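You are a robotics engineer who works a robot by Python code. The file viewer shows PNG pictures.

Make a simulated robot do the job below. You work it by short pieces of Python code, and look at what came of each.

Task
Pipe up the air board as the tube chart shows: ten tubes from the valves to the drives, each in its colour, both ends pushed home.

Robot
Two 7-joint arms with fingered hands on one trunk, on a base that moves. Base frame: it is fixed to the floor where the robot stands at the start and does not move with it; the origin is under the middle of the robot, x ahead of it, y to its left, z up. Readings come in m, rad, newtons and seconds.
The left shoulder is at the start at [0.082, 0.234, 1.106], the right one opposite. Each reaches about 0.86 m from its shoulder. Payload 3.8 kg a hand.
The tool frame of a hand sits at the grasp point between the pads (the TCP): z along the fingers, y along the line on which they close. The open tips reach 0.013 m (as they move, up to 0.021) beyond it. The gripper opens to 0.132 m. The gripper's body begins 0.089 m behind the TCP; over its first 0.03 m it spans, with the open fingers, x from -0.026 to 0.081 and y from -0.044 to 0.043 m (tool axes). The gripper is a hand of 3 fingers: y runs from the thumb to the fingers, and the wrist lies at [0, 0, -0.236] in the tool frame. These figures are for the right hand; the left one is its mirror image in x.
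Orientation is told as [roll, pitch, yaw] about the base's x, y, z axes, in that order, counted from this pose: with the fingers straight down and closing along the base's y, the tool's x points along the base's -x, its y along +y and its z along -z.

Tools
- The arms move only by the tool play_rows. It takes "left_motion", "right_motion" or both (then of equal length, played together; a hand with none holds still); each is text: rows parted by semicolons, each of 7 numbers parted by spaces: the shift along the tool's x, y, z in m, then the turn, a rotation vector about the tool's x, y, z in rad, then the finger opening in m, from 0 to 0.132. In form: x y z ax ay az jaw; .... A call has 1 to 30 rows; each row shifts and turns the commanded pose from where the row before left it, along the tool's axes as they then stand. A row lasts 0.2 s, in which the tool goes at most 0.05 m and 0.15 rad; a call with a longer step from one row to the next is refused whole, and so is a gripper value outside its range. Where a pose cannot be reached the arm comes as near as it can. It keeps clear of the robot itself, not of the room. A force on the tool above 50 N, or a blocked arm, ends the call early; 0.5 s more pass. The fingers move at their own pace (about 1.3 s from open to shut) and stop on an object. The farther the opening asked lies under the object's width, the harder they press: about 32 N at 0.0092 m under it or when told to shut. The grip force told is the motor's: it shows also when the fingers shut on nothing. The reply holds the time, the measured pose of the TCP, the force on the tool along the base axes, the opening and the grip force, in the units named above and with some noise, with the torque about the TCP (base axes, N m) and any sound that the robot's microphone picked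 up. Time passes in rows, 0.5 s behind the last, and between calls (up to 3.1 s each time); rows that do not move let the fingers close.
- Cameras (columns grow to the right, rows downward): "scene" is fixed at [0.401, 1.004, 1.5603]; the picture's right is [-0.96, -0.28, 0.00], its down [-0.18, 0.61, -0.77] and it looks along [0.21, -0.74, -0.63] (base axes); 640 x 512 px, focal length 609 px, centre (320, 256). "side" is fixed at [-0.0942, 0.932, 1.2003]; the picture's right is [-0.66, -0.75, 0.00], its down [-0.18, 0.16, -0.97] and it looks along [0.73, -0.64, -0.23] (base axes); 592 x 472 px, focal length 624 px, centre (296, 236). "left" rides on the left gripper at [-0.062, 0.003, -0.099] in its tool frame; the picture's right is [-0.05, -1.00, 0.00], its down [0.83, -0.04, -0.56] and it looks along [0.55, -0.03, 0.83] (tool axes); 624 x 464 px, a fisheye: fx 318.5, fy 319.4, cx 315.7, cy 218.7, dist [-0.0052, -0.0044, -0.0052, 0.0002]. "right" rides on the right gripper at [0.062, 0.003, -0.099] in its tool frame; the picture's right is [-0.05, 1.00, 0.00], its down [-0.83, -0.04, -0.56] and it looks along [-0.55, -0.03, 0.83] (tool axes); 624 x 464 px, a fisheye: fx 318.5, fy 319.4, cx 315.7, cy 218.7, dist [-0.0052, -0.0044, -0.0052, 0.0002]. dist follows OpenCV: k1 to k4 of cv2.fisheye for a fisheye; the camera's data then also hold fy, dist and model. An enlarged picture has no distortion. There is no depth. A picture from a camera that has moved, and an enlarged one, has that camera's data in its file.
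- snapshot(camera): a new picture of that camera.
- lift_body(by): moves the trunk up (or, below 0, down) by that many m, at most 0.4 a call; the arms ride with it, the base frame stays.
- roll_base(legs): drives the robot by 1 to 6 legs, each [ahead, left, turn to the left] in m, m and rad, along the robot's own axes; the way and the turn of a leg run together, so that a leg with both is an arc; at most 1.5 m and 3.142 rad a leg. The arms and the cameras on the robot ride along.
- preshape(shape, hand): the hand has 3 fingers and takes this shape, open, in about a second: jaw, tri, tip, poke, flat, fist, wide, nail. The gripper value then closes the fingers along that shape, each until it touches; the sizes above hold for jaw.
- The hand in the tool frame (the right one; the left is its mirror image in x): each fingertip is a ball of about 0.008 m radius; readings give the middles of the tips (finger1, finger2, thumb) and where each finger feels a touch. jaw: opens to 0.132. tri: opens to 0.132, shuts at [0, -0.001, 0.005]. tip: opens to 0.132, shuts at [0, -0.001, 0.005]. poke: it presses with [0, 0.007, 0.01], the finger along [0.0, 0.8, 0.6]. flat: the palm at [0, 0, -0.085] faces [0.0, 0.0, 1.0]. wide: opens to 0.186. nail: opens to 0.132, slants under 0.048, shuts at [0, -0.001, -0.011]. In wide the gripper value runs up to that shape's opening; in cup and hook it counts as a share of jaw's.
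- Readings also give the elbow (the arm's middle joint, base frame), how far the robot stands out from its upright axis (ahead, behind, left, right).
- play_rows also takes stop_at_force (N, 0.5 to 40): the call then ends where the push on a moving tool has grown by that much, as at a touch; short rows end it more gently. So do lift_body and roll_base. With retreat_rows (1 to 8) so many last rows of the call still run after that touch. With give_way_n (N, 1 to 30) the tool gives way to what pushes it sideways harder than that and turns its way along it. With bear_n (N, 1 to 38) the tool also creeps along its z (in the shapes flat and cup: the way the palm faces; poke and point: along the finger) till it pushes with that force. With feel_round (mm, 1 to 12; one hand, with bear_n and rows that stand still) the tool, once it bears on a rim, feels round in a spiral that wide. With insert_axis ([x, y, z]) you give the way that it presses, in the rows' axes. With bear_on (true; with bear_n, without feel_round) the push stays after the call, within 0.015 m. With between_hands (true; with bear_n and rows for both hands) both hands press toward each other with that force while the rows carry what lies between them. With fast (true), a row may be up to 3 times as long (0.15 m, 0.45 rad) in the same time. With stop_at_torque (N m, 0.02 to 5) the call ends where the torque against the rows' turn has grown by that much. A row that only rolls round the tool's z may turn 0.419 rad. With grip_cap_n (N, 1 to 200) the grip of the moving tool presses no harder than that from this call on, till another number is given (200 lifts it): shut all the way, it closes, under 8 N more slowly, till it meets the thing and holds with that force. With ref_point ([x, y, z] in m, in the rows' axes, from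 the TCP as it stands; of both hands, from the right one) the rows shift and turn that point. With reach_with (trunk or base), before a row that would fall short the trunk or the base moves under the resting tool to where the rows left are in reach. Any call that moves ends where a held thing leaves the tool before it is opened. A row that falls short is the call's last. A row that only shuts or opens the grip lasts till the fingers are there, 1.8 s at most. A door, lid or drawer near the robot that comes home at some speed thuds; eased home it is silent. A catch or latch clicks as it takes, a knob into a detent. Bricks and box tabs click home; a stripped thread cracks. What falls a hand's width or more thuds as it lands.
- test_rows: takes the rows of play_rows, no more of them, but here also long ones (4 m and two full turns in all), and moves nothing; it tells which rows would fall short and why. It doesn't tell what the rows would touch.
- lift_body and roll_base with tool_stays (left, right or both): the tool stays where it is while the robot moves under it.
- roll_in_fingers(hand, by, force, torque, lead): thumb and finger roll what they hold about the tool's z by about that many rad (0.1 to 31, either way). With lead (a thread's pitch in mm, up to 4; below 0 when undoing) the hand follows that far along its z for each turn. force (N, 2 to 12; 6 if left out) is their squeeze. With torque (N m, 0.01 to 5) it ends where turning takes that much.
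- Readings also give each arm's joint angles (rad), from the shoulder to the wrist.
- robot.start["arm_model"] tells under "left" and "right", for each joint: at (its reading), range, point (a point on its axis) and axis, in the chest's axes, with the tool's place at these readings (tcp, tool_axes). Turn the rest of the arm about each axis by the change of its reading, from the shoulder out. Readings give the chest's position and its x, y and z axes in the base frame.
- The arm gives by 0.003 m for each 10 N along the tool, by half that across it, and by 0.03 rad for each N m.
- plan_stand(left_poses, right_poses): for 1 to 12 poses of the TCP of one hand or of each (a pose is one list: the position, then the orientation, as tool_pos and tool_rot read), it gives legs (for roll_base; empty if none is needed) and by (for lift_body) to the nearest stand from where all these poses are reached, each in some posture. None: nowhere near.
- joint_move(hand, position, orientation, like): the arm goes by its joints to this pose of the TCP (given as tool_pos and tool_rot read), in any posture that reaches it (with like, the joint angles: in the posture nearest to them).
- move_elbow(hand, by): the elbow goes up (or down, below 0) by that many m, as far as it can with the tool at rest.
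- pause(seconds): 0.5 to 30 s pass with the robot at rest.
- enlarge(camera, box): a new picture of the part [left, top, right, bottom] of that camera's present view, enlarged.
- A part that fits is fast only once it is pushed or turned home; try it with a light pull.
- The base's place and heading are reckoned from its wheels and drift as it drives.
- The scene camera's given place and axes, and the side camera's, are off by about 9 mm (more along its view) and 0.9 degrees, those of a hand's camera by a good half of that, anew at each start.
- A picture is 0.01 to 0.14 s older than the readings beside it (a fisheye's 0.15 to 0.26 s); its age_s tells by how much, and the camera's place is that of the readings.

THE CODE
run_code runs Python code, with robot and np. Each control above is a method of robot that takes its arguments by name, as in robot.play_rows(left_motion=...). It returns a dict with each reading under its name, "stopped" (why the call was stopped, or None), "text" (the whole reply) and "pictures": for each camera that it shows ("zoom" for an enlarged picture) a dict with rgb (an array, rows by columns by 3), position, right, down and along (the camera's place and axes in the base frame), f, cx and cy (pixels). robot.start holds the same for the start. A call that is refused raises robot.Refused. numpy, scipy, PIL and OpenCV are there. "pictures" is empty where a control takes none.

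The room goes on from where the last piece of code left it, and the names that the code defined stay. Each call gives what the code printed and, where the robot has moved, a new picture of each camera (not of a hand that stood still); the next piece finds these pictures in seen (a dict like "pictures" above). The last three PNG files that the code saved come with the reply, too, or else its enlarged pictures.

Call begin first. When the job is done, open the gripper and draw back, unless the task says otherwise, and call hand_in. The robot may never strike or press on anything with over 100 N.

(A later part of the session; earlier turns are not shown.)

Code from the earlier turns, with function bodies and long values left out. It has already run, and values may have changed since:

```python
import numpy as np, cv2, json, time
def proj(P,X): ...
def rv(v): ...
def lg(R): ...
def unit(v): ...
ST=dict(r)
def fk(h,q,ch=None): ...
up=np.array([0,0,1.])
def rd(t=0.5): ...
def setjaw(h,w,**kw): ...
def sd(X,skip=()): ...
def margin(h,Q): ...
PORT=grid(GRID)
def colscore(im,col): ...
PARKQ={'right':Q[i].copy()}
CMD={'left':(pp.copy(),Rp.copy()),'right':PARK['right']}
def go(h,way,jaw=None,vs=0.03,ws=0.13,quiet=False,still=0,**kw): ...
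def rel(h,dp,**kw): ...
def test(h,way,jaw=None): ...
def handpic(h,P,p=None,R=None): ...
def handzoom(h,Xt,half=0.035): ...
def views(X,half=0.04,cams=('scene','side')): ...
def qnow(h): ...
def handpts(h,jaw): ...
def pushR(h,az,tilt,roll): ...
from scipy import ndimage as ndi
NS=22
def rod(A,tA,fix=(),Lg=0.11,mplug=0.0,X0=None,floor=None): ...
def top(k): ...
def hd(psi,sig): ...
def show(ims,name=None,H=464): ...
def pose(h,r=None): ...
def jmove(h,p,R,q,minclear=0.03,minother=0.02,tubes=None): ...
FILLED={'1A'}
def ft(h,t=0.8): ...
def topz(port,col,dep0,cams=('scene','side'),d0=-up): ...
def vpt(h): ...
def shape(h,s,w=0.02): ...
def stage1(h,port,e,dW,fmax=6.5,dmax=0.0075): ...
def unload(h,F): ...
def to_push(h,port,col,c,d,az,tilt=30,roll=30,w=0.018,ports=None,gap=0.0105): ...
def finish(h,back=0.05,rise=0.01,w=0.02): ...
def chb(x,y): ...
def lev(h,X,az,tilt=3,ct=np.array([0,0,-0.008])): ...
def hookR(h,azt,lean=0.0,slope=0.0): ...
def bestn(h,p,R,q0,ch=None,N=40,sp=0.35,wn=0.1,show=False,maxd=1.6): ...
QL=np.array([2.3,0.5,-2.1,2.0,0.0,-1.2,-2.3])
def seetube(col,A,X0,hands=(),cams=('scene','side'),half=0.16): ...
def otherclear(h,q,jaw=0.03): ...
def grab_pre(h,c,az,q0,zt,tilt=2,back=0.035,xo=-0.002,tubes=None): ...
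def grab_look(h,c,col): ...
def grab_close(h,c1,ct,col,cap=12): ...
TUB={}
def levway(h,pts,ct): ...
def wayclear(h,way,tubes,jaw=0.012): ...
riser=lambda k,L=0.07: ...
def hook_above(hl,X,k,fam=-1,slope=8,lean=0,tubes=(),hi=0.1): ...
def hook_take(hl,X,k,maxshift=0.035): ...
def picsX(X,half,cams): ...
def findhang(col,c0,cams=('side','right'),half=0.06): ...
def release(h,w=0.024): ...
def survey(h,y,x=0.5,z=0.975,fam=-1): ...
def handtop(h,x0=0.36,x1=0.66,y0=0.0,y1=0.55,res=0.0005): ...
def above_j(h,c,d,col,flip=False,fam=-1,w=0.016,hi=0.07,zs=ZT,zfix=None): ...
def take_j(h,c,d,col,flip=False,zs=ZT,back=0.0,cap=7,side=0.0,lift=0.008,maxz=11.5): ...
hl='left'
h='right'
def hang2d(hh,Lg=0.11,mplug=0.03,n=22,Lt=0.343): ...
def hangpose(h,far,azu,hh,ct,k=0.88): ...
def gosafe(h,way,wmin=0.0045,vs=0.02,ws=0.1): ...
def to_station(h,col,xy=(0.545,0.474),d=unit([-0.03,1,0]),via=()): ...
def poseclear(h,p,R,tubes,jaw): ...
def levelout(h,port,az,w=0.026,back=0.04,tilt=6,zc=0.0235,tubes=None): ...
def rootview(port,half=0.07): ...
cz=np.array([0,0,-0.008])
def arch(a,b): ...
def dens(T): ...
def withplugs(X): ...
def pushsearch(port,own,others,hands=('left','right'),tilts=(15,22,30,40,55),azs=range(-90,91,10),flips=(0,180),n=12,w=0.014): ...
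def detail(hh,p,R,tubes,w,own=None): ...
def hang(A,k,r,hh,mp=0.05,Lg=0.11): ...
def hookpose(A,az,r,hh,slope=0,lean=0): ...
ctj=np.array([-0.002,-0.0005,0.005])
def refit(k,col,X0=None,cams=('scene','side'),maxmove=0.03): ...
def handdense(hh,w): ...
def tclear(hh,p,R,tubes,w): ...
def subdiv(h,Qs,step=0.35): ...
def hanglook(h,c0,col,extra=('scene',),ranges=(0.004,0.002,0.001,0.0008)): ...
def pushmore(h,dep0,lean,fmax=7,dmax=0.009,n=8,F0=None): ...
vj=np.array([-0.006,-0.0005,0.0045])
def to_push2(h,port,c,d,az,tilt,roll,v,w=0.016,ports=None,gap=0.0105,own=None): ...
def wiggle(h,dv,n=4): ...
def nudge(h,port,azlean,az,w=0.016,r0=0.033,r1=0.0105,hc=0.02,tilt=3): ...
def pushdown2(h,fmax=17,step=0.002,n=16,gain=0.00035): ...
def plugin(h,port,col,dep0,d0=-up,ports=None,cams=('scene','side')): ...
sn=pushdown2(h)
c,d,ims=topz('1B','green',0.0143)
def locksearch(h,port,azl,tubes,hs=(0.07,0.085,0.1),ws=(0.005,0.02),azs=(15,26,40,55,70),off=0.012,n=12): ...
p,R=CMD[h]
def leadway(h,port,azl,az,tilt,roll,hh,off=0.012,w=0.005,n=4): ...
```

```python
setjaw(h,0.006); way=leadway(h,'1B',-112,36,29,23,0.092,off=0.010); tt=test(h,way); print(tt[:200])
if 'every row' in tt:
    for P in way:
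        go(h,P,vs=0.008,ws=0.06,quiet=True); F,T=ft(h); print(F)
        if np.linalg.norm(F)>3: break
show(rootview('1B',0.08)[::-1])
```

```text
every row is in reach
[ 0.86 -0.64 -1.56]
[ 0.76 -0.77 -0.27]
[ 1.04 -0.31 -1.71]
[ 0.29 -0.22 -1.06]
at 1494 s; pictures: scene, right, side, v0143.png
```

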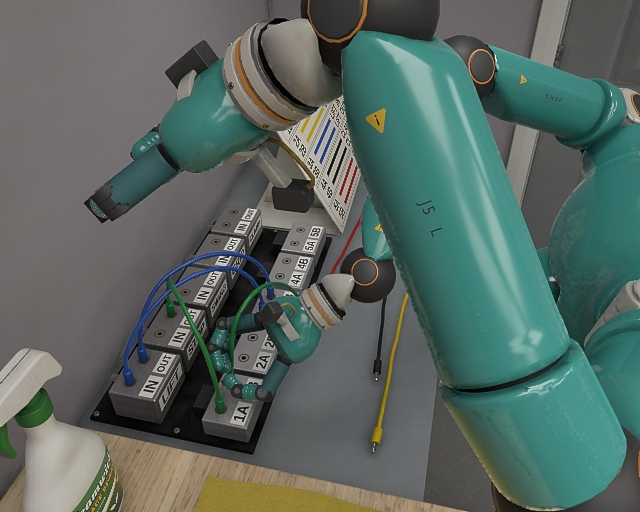

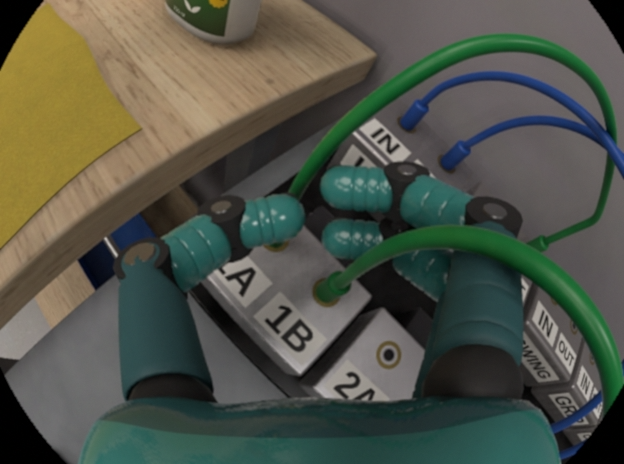

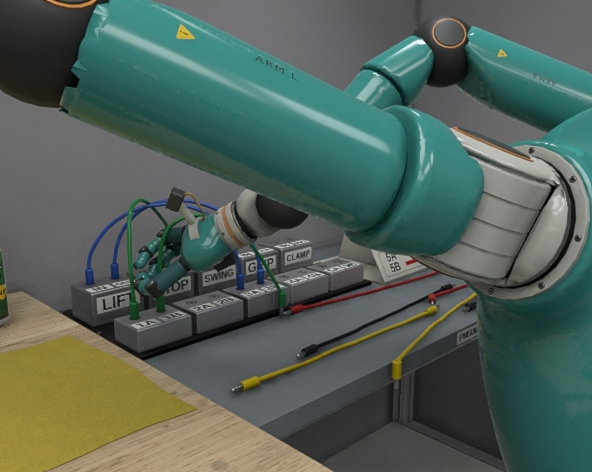

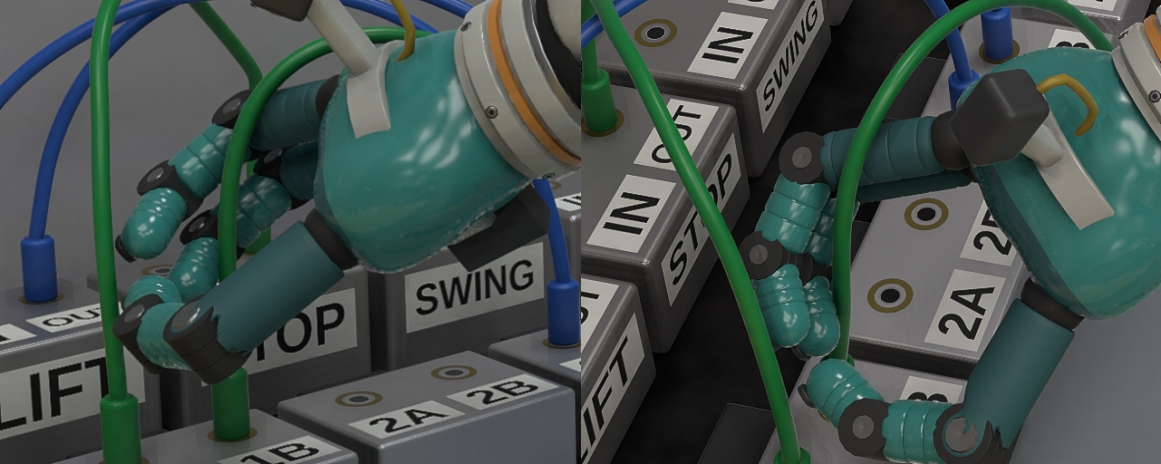

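```python
def sinkout(h,port,az,w=0.02,zt=-0.012,n=4):
    p,R=CMD[h]; p1,R1=lev(h,PORT[port]+[0,0,0.0255],az,4,np.array([0,0.0,zt])); wv=lg(R1@R.T)
    way=[(p+(p1-p)*f,rv(wv*f)@R) for f in np.linspace(0,1,n+1)[1:]]
    wayclear(h,way,list(TUB.values()),jaw=0.006); tt=test(h,way)
    if 'every row' not in tt: print(tt); return
    for P in way:
        go(h,P,vs=0.008,ws=0.06,quiet=True); F,T=ft(h); print(F)
        if np.linalg.norm(F)>1.8: return False
    setjaw(h,w); rd(); return True
print(sinkout(h,'1B',27))
show([P['rgb'] for P in views(np.array([0.62,0.42,0.94]),0.13)][::-1])
```

```text
room 0.033 tubes [0.002 0.067 0.093]
room 0.025 tubes [0.006 0.068 0.094]
room 0.015 tubes [0.009 0.072 0.098]
room 0.002 tubes [0.01  0.068 0.102]
[0.28 0.18 1.55]
right at [0.6619 0.5305 0.9347] cmd-meas [ 1.4 -0.8 -2.7] 0.3deg F [-0.1, 1.3, 6.1] w 0.006 g 0.1 q [ 2.43  0.12 -2.06  1.54  0.34 -0.99 -2.6 ]
[-0.34  0.95  5.26]
False
at 1498 s; pictures: scene, right, side, v0144.png
```

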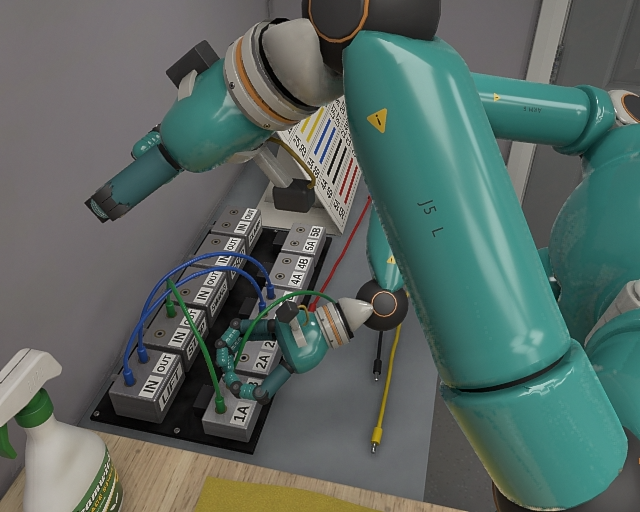

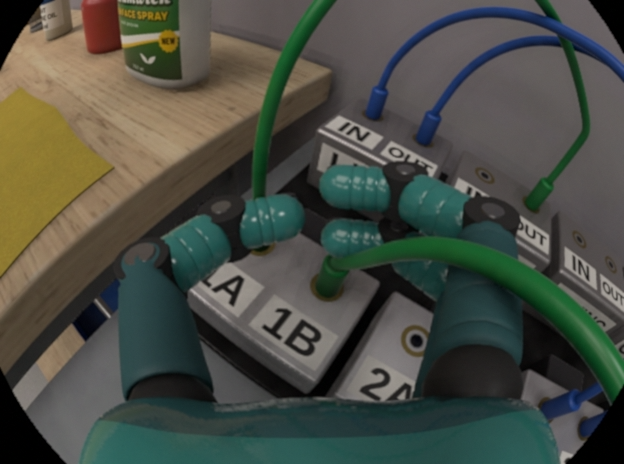

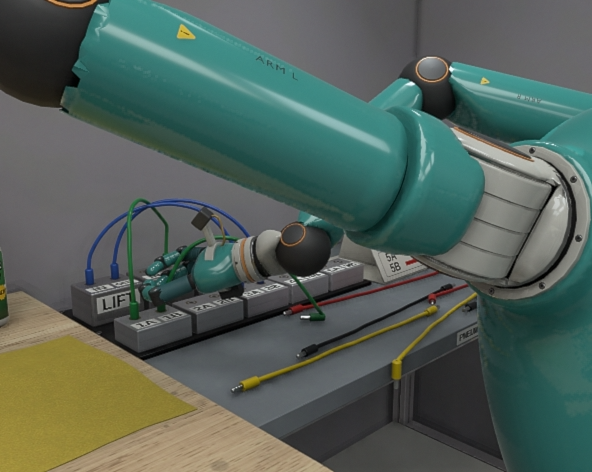

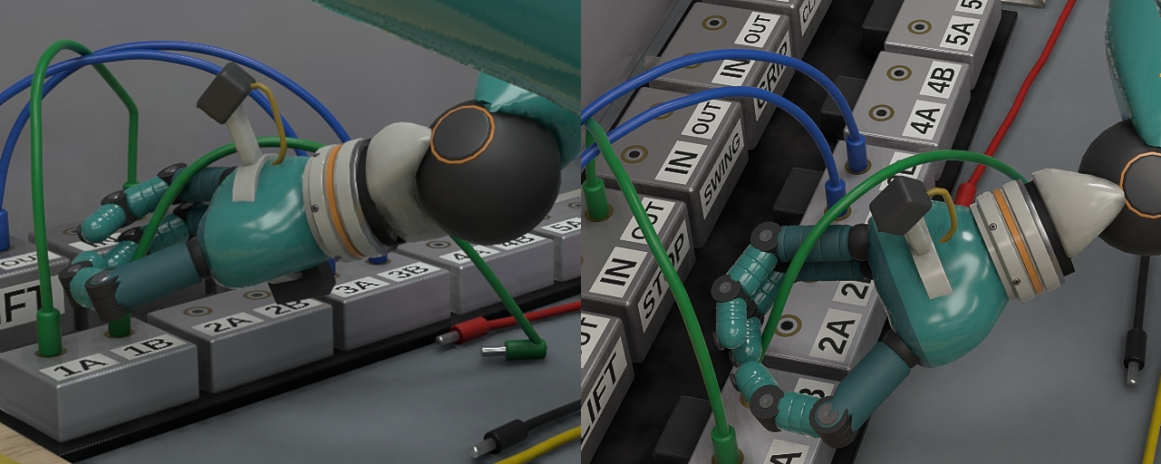

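```python
wayL=way
go(h,[wayL[-1]],vs=0.008,ws=0.06,quiet=True); print(ft(h)[0])
def rootangle(port,col,hh=None,L=0.03,cams=('scene','side')):
    tp=top(port); pics=views(tp+[0,0,0.015],0.03,cams)
    if hh: p,R=pose(hh); pics.append(handpic(hh,handzoom(hh,R.T@(tp+[0,0,0.015]-p),0.03),p,R))
    S=[ndi.gaussian_filter(colscore(P['rgb'],col).astype(float),6) for P in pics]; bestv=(-1,0,0); s=np.linspace(0.005,0.02,6)[:,None]
    for ax in np.arange(-60,61,3):
        for ay in np.arange(-60,61,3):
            u=unit([np.tan(np.radians(ax)),np.tan(np.radians(ay)),1]); Xs=tp+s*u; v=0
            for P,S_ in zip(pics,S):
                uv=proj(P,Xs); v+=ndi.map_coordinates(S_,[uv[:,1],uv[:,0]],order=1,mode='nearest').mean()
            if v>bestv[0]: bestv=(v,ax,ay)
    print('root lean x,y',bestv[1:],'score %.2f'%bestv[0]); return [P['rgb'] for P in pics]
show(rootangle('1B','green',h))
```

```text
[ 0.36  0.08 -1.76]
root lean x,y (np.int64(-18), np.int64(3)) score 1.78
at 1504 s; pictures: scene, right, side, v0145.png
```

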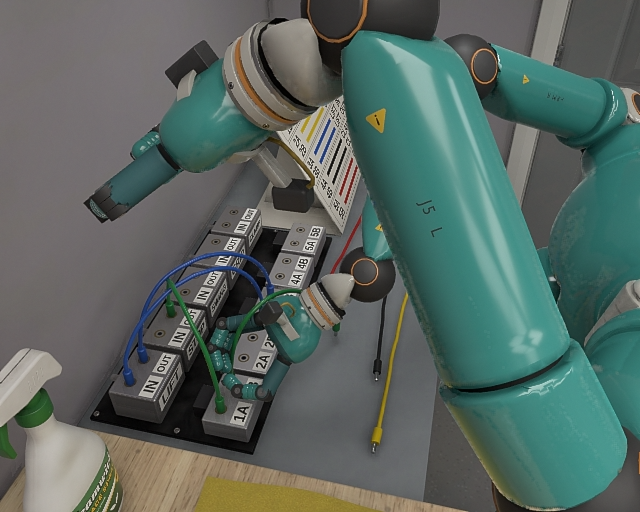

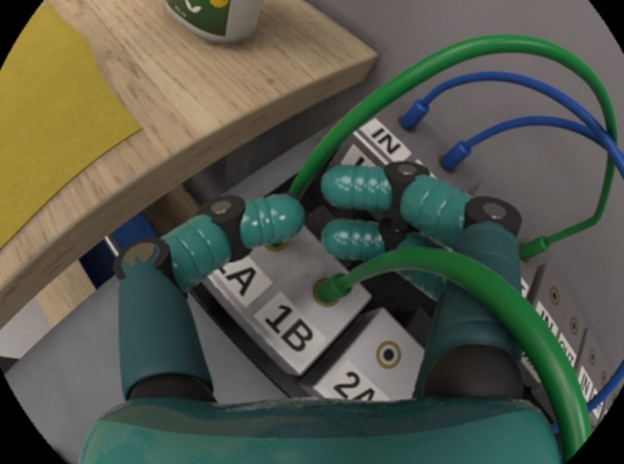

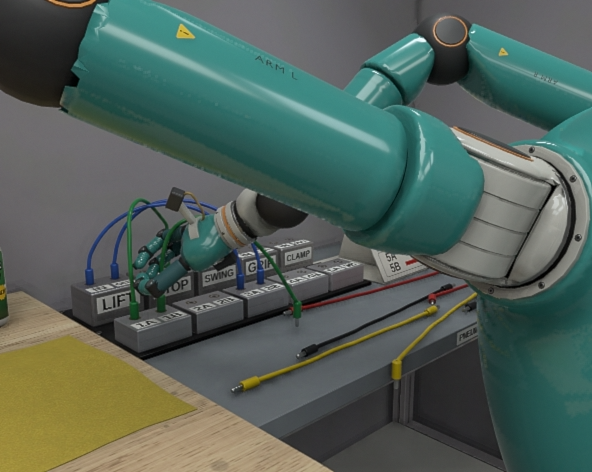

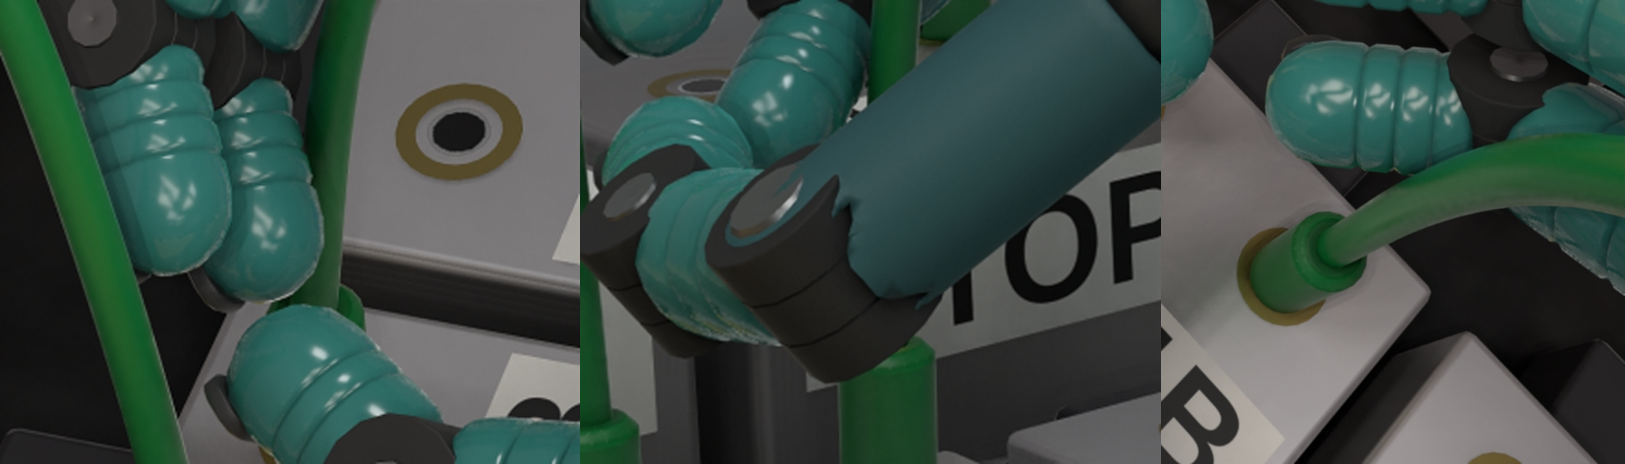

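```python
p,R=CMD[h]; way=[(p+[0.014,-0.004,0.0],R)]; print(detail(h,*way[0],TUB,0.006)); go(h,way,vs=0.005,quiet=True); rd(1.0); print(ft(h)[0])
show(rootangle('1B','green',h))
```

```text
g_a Ttip -1 | b_a F1kn 55 | b_b F1kn 80 | valves Tmid 40
[-0.13 -0.43 -0.43]
root lean x,y (np.int64(-54), np.int64(30)) score 2.20
at 1507 s; pictures: scene, right, side, v0146.png
```

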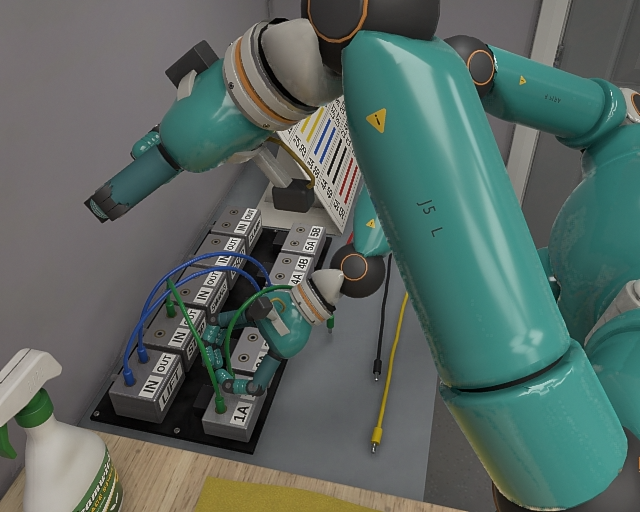

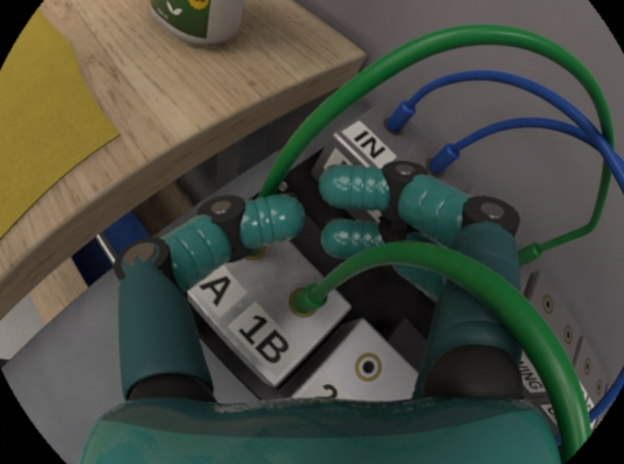

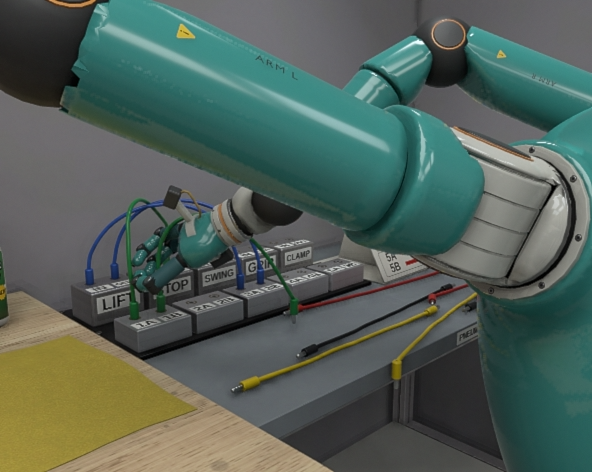

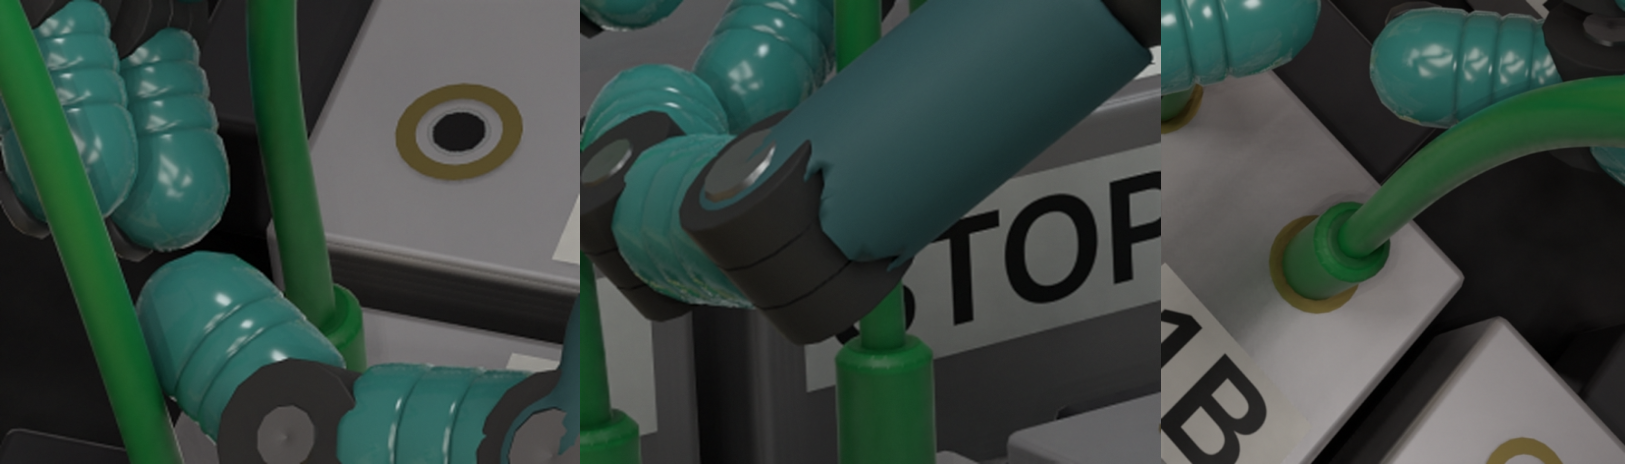

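```python
def sinkout(h,port,az,w=0.018,zt=-0.014,fx=(0.25,0.55,0.85,1.0),fz=(0.25,0.5,0.75,1.0),tubes=None):
    p,R=CMD[h]; p1,R1=lev(h,PORT[port]+[0,0,0.0255],az,4,np.array([0,0.0,zt])); wv=lg(R1@R.T)
    way=[(p+(p1-p)*[a,a,b],rv(wv*b)@R) for a,b in zip(fx,fz)]
    own=np.array([PORT[port]+[0,0,z] for z in np.linspace(0.005,0.023,6)])
    wayclear(h,way,[own]+(tubes or list(TUB.values())),jaw=w); tt=test(h,way)
    if 'every row' not in tt: print(tt); return
    setjaw(h,w)
    for P in way:
        go(h,P,vs=0.008,ws=0.06,quiet=True); F,T=ft(h); print(F)
        if np.linalg.norm(F)>1.8: return False
    return True
print(sinkout(h,'1B',28))
show([P['rgb'] for P in views(np.array([0.62,0.42,0.94]),0.13)][::-1])
```

```text
room 0.032 tubes [ 0.017 -0.003  0.052  0.077]
room 0.025 tubes [0.008 0.001 0.058 0.082]
room 0.015 tubes [0.005 0.006 0.064 0.089]
room 0.002 tubes [0.006 0.009 0.066 0.095]
[-0.18  0.04  0.03]
[ 0.04  0.13 -0.32]
right at [0.667  0.5181 0.9241] cmd-meas [3.6 1.3 0.1] 0.4deg F [-0.9, 0.2, 0.1] w 0.0177 g 0.1 q [ 2.34  0.12 -2.07  1.54  0.19 -1.13 -2.45]
[-0.28 -0.18  0.05]
[ 0.23  0.2  -0.02]
True
at 1515 s; pictures: scene, right, side, v0147.png
```

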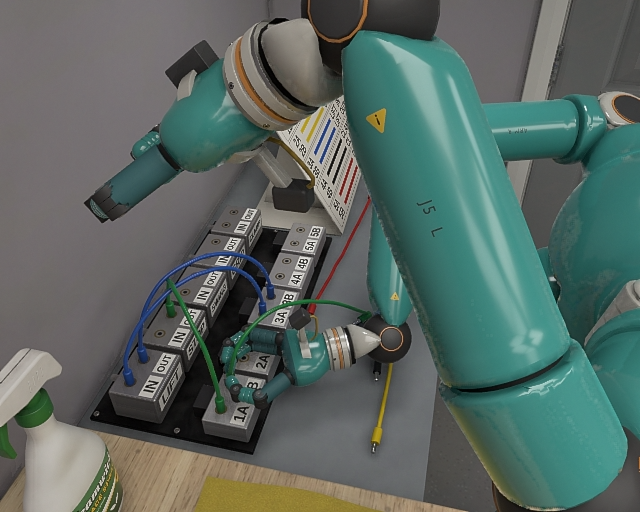

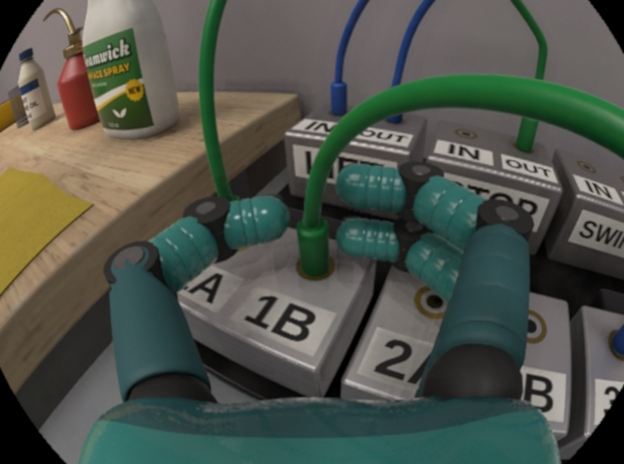

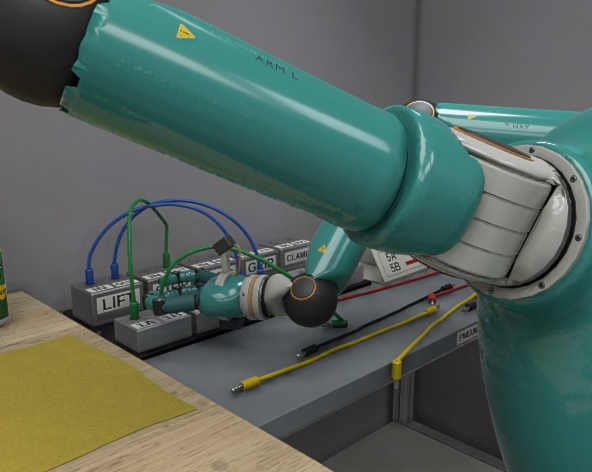

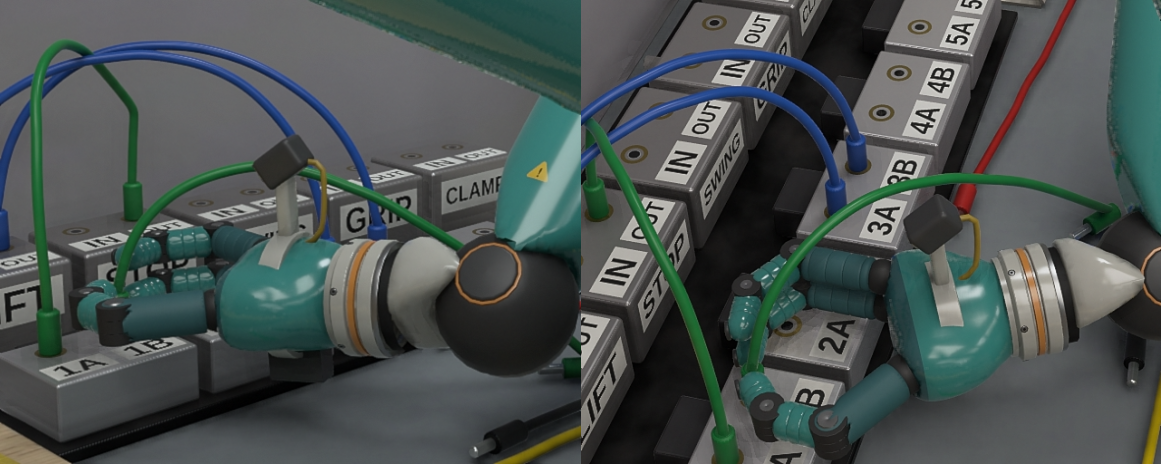

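```python
P1=PORT['1B']
way=levway(h,[(P1+[0,0,0.026]-0.012*hd(28,0),26,4),(P1+[0,0,0.0265]-0.032*hd(24,0),22,4),(P1+[-0.062,0.008,0.029],18,4),(P1+[-0.08,0.035,0.045],20,6),(P1+[-0.09,0.04,0.10],22,12),(P1+[-0.10,0.03,0.17],25,20)],cz)
wayclear(h,way,list(TUB.values()),jaw=0.026); tt=test(h,way); print(tt[:300])
if 'every row' in tt:
    setjaw(h,0.026)
    for P in way:
        go(h,P,vs=0.014,quiet=True); F,T=ft(h); print(F)
        if np.linalg.norm(F)>0.9: break
Xg=rod(top('1B'),up,[(NS,np.array([0.515,0.29,0.86]),None)])
X,ims=seetube('green',top('1B'),Xg); print(np.round(X[[5,10,13,16,22]],3)); show(ims)
```

```text
room 0.002 tubes [0.01  0.061 0.1  ]
room 0.003 tubes [0.025 0.061 0.1  ]
room 0.004 tubes [0.042 0.067 0.103]
room 0.013 tubes [0.06  0.109 0.141]
room 0.035 tubes [0.068 0.138 0.166]
room 0.088 tubes [0.081 0.137 0.165]
every row is in reach
[0.   0.2  0.08]
[ 0.12  0.1  -0.11]
[-0.07 -0.19 -0.01]
[ 0.3  -0.07 -0.19]
[ 0.26 -0.06 -0.1 ]
[-0.13 -0.1  -0.14]
[[0.637 0.468 0.975]
 [0.596 0.404 0.971]
 [0.571 0.37  0.949]
 [0.553 0.337 0.921]
 [0.531 0.274 0.857]]
at 1527 s; pictures: scene, right, side, v0148.png
```

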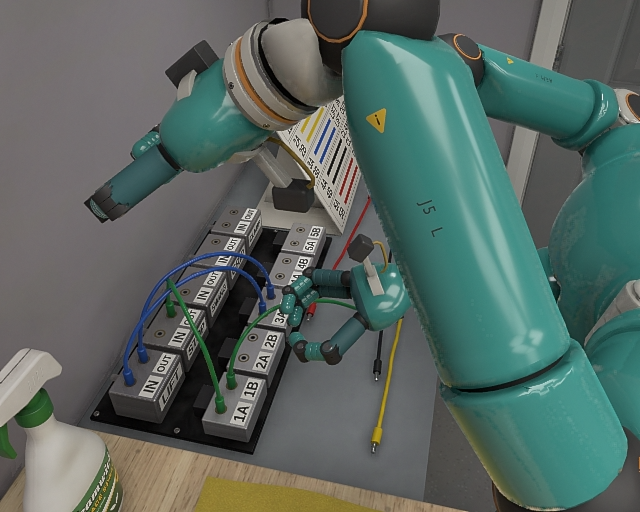

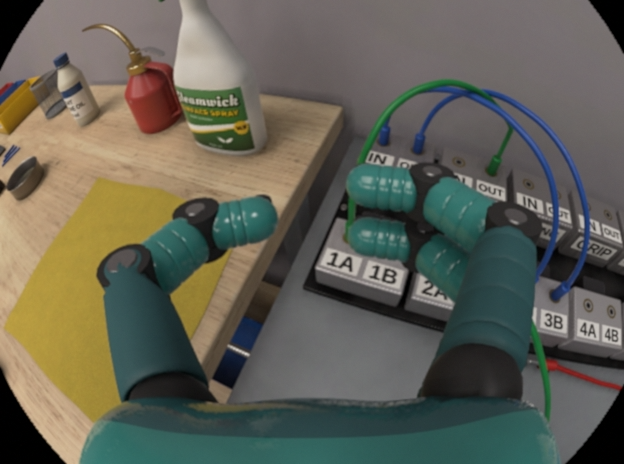

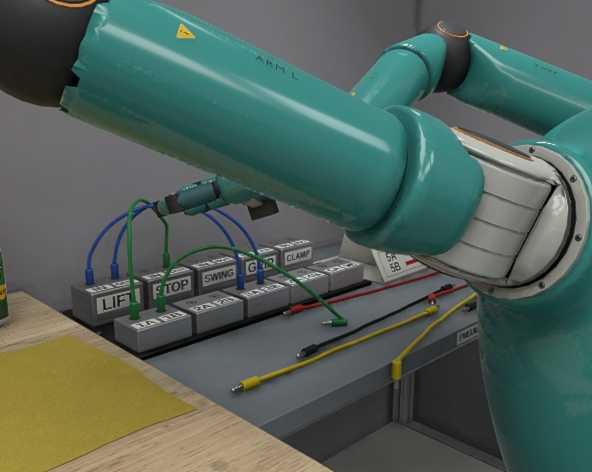

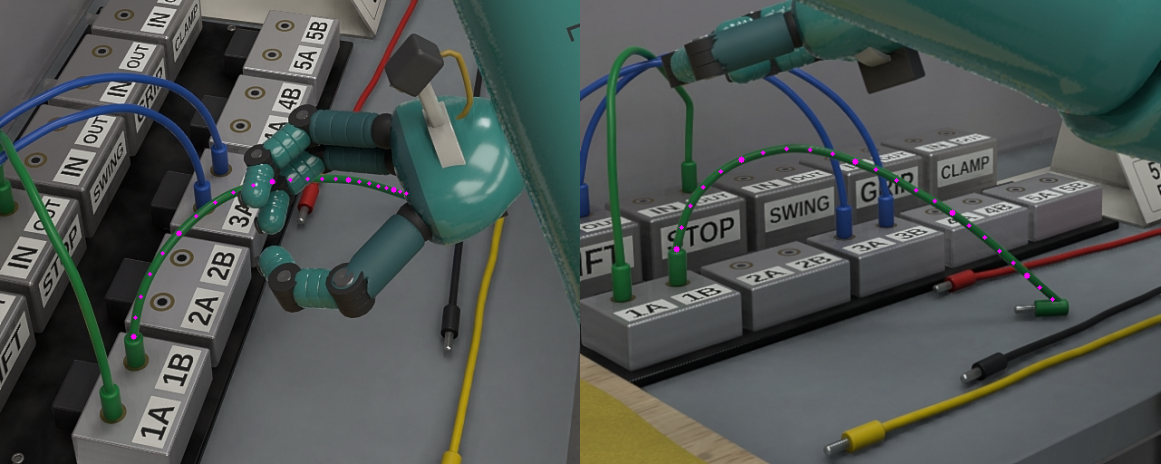

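```python
def parkR():
    t,R_,_,_=fk('right',PARKQ['right']); t=t+[-0.04,-0.07,0.01]; q=bestn('right',t,R_,PARKQ['right'],wn=0.2)
    return jmove('right',t,R_,q,tubes=list(TUB.values())+[X])
r=parkR(); shape(h,'jaw',0.03)
X,ims=seetube('green',top('1B'),X); print(np.round(X[[5,10,13,16,22]],3))
for k in (12,13):
  for ln in (-15,0,15):
    v=X[k+2]-X[k-4]; Rh=hookR(hl,np.degrees(np.arctan2(v[1],v[0])),ln,8); print(k,ln,np.round(Rh[:,2],2),detail(hl,X[k]+Rh[:,2]*0.035,Rh,TUB,0.04))
```

```text
jmove right 0.103 wall2 0.107 stopped None [2.618, 1.604, -1.635, 2.429, 1.365, -1.55, -0.424] err [-0.5 -0.  -0.2]
[[0.638 0.467 0.975]
 [0.6   0.401 0.97 ]
 [0.577 0.366 0.948]
 [0.556 0.334 0.921]
 [0.519 0.276 0.857]]
12 -15 [-0.14  0.25 -0.96] g_a cam 100 | b_a Tkn 24 | b_b Tkn 25 | valves Tmid 23
12 0 [ 0.08  0.12 -0.99] g_a cam 104 | b_a Tmid 27 | b_b Tkn 29 | valves Ttip 33
12 15 [ 0.29 -0.03 -0.96] g_a cam 107 | b_a Tmid 30 | b_b Tmid 34 | valves Ttip 40
13 -15 [-0.14  0.25 -0.96] g_a cam 114 | b_a Tkn 35 | b_b Tkn 27 | valves Tmid 15
13 0 [ 0.08  0.12 -0.99] g_a cam 118 | b_a Tmid 37 | b_b Tkn 32 | valves Tmid 27
13 15 [ 0.29 -0.03 -0.96] g_a cam 120 | b_a Tmid 39 | b_b Tmid 36 | valves Ttip 34
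at 1537 s; pictures: scene, right, side, 2646_zoom.png, 2647_zoom.png
```

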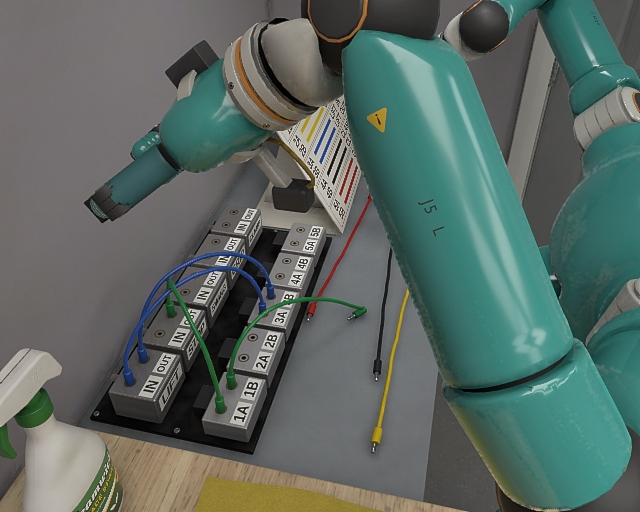

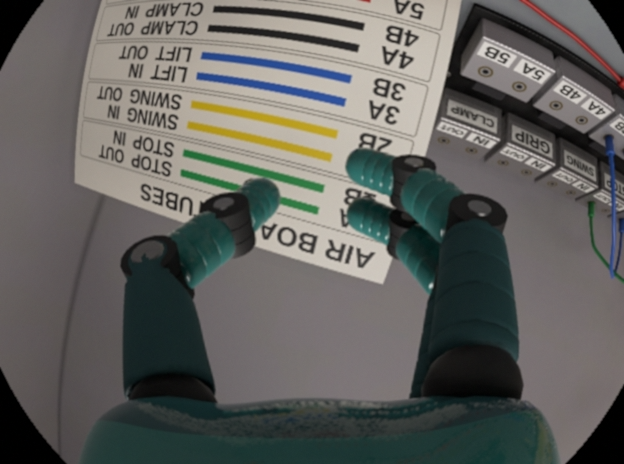

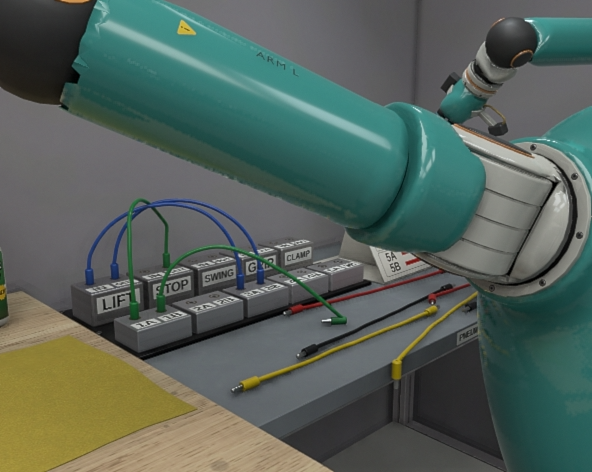

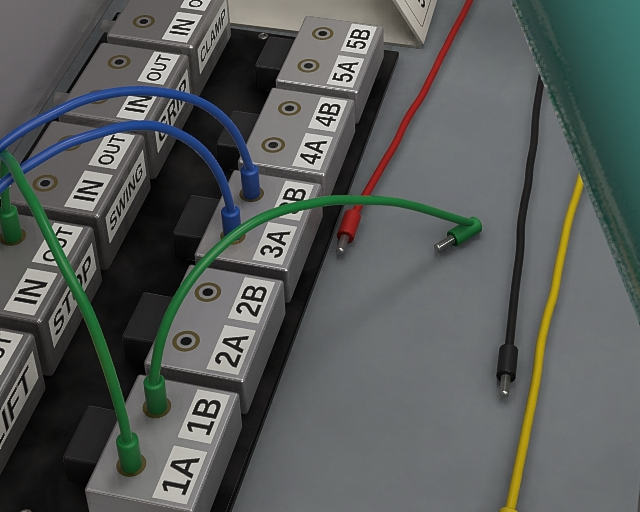

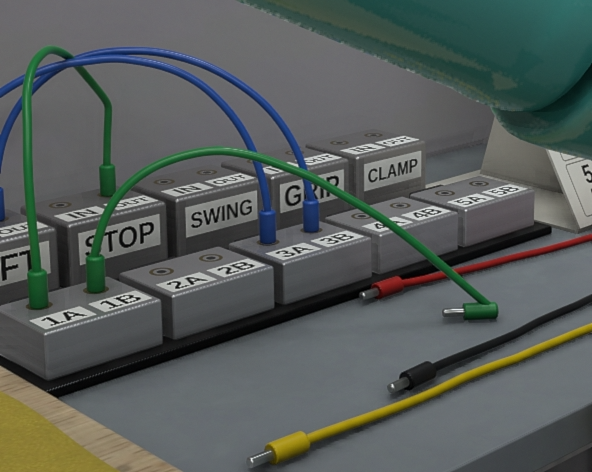

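```python
TT=dict(TUB); TT['1B']=riser('1B',0.1)
for az in (-6,-2,2,6,10):
    print(az,'ins',detail(h,*lev(h,PORT['STOP_IN']+[0,0,0.018],az,3.5,ctj),TT,0.008))
    R=pushR(h,az,10,30); print('    push',detail(h,top('STOP_IN')+[0,0,0.008]-R@vj,R,TT,0.002))
r=hook_above(hl,X,12,lean=10,tubes=list(TUB.values()))
if r is not None:
    X,ims=seetube('green',top('1B'),X); ok=hook_take(hl,X,12); print(ok); show(ims)
```

```text
-6 ins g_a F1mid 8 | b_a cam 28 | b_b Tmid 11 | 1B p4 -7 | valves box -4
    push g_a cam -4 | b_a F1base 26 | b_b Tmid 13 | 1B p4 -7 | drives Tkn 11
-2 ins g_a F1mid 5 | b_a cam 23 | b_b Tmid 13 | 1B p4 -1 | valves box -4
    push g_a cam 2 | b_a F1base 26 | b_b Tmid 15 | 1B p4 -1 | drives Tkn 11
2 ins g_a F1mid 3 | b_a cam 19 | b_b Tmid 15 | 1B p4 6 | valves box -4
    push g_a F2mid 2 | b_a F1base 26 | b_b Tmid 17 | 1B p4 6 | drives Tkn 11
6 ins g_a F1mid 1 | b_a cam 14 | b_b Tmid 17 | 1B p4 14 | valves box -4
    push g_a F2mid 1 | b_a p3 22 | b_b Tmid 19 | 1B p4 14 | drives Tkn 12
10 ins g_a F1mid -1 | b_a cam 8 | b_b Tmid 19 | 1B p4 23 | valves box -4
    push g_a F2mid -1 | b_a p3 15 | b_b Tmid 21 | 1B p4 22 | drives Tkn 12
left [ 2.37  1.12 -1.51  1.98  1.8  -1.48 -2.38] marg 0.53 clear 0.200 elbow [0.42 0.65 1.26]
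jmove left 0.118 bottle 0.249 stopped None [2.316, 1.114, -1.435, 1.984, 1.778, -1.522, -2.36] err [ 0.2 -0.4  0.3]
room 0.137 tubes [0.064]
room 0.039 tubes [0.017]
True
at 1551 s; pictures: scene, left, side, v0149.png
```

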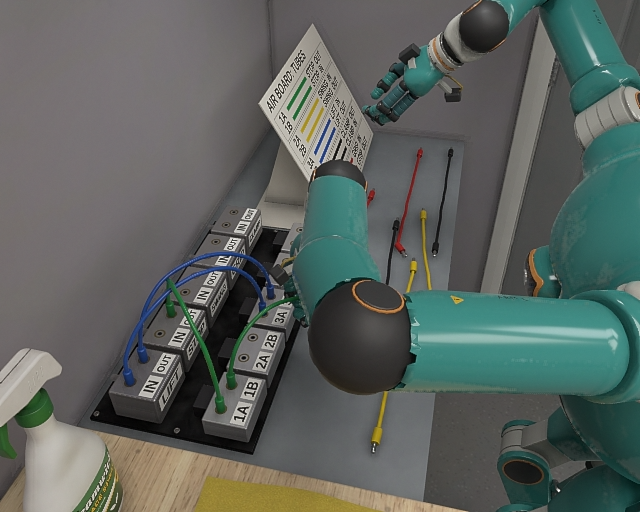

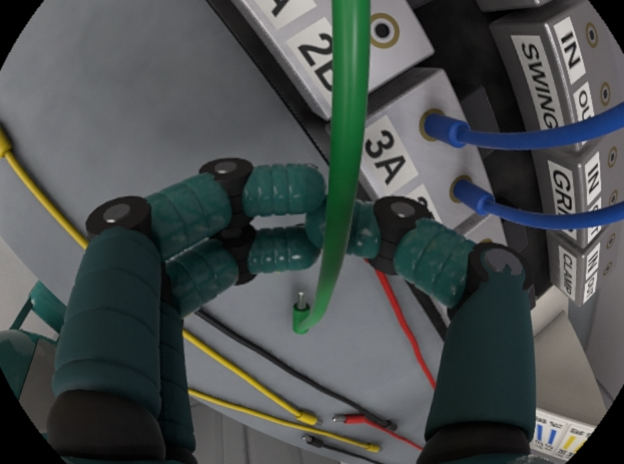

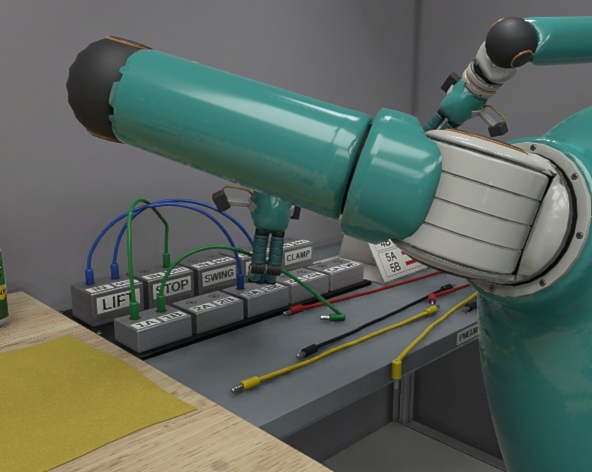

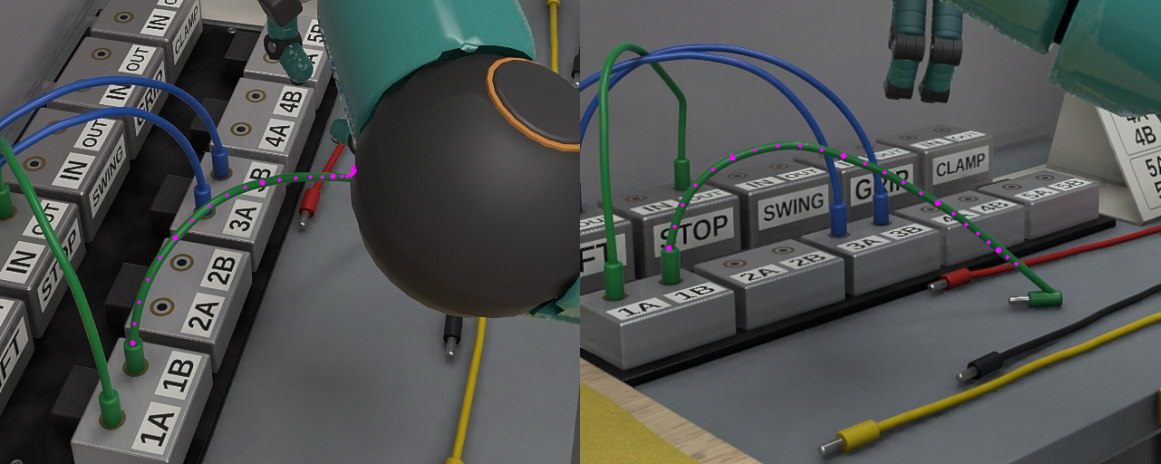

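```python
t1B=top('1B')
way=[hookpose(t1B,*s) for s in [(-121,0.135,0.08,6,10),(-116,0.11,0.12,3,10),(-106,0.092,0.143,0,10)]]
wayclear(hl,way,list(TUB.values()),jaw=0.002); tt=test(hl,way); print(tt[:150])
if 'every row' in tt:
    for P in way:
        go(hl,P,vs=0.01,ws=0.06,quiet=True); print(ft(hl)[0],end=' ')
    rd(2.5)
    c,ims=findhang('green',t1B+hd(-108,0)*0.21+[0,0,0.07],cams=('side','right'),half=0.07); print(c); show(ims)
```

```text
room 0.040 tubes [0.101 0.034 0.04 ]
room 0.088 tubes [0.101 0.043 0.058]
room 0.123 tubes [0.09  0.038 0.053]
every row is in reach
[ 0.04  0.27 -0.33] [ 0.18  0.15 -0.29] [ 0.03  0.35 -0.76] blob [0.5945 0.2778 1.0028] [0.0001 0.0001]
plug green [0.6024 0.2701 1.0013] [ 0.0044  0.0056 -1.    ] inl 64 / 64 
[0.6024 0.2701 1.0013]
at 1563 s; pictures: scene, left, side, v0150.png
```

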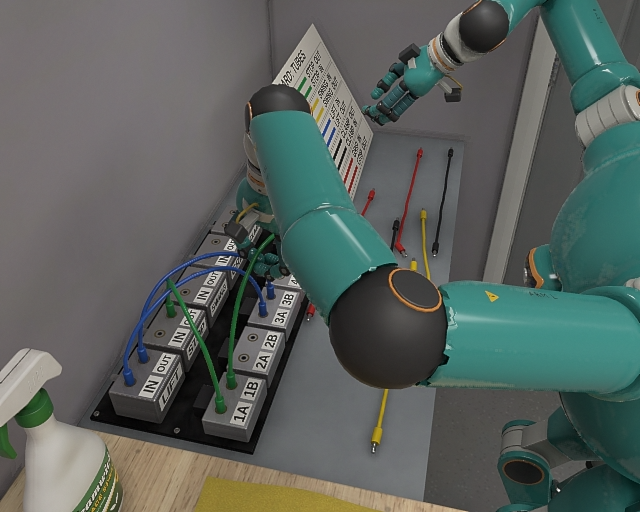

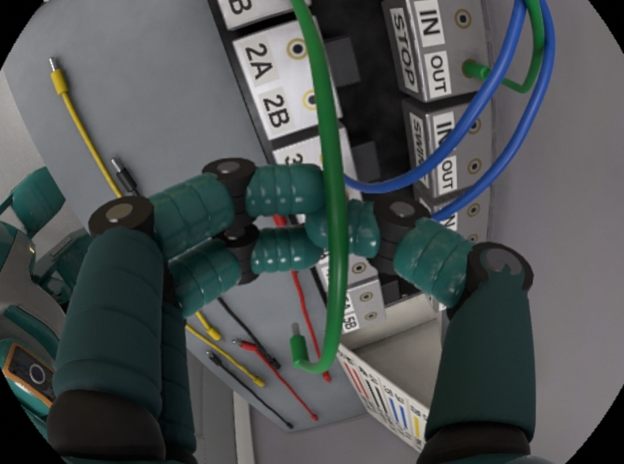

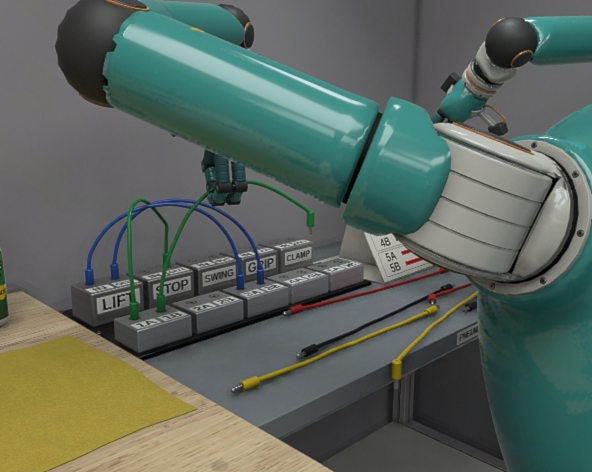

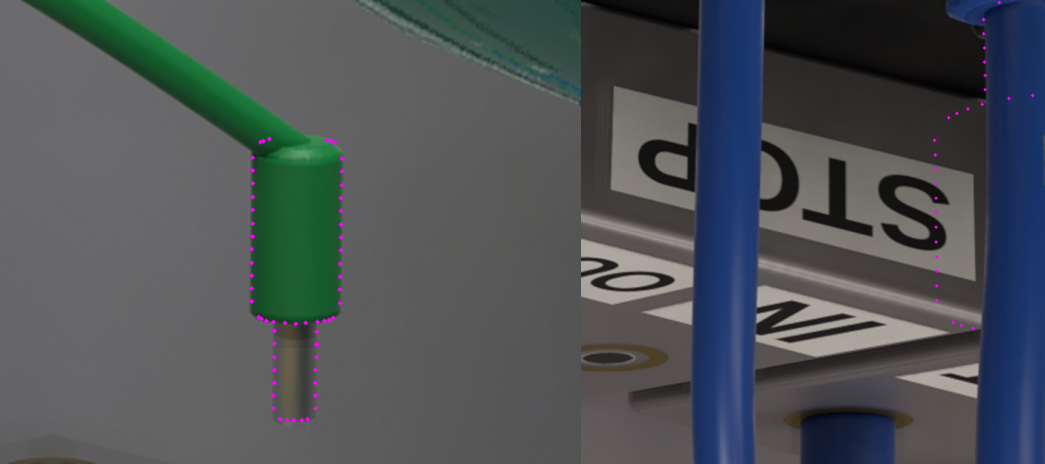

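```python
c,ims=findhang('green',np.array([0.59,0.285,1.0]),cams=('side','left'),half=0.05); print(c); show(ims)
for az in (25,32,40,48):
    p_,R_=lev(h,c,az,2,ctj); print(az,end=' '); q=bestn(h,p_-0.035*R_[:,2],R_,QL,wn=0.02,show=True); print('   ',detail(h,p_,R_,TUB,0.03),'' if q is None else otherclear(h,q))
```

```text
blob [0.5981 0.2752 1.001 ] [0.001 0.001]
plug green [0.5982 0.2744 1.0025] [ 0.007   0.0096 -0.9999] inl 104 / 109 
[0.5982 0.2744 1.0025]
25 none
    g_a Ttip 218 | b_a Ttip 109 | b_b Ttip 92 | valves F2tip 93 
32 none
    g_a Ttip 221 | b_a Ttip 111 | b_b F2tip 94 | valves F2mid 92 
40 none
    g_a Ttip 224 | b_a Ttip 114 | b_b F2tip 91 | valves F2mid 91 
48 [ 2.46  1.05 -2.52  2.46 -0.81 -1.19 -2.15] marg 0.05 arm 0.120 all 0.098
    g_a F2tip 221 | b_a Ttip 117 | b_b F2tip 88 | valves F2mid 90 0.1462219767269217
at 1565 s; pictures: v0151.png
```

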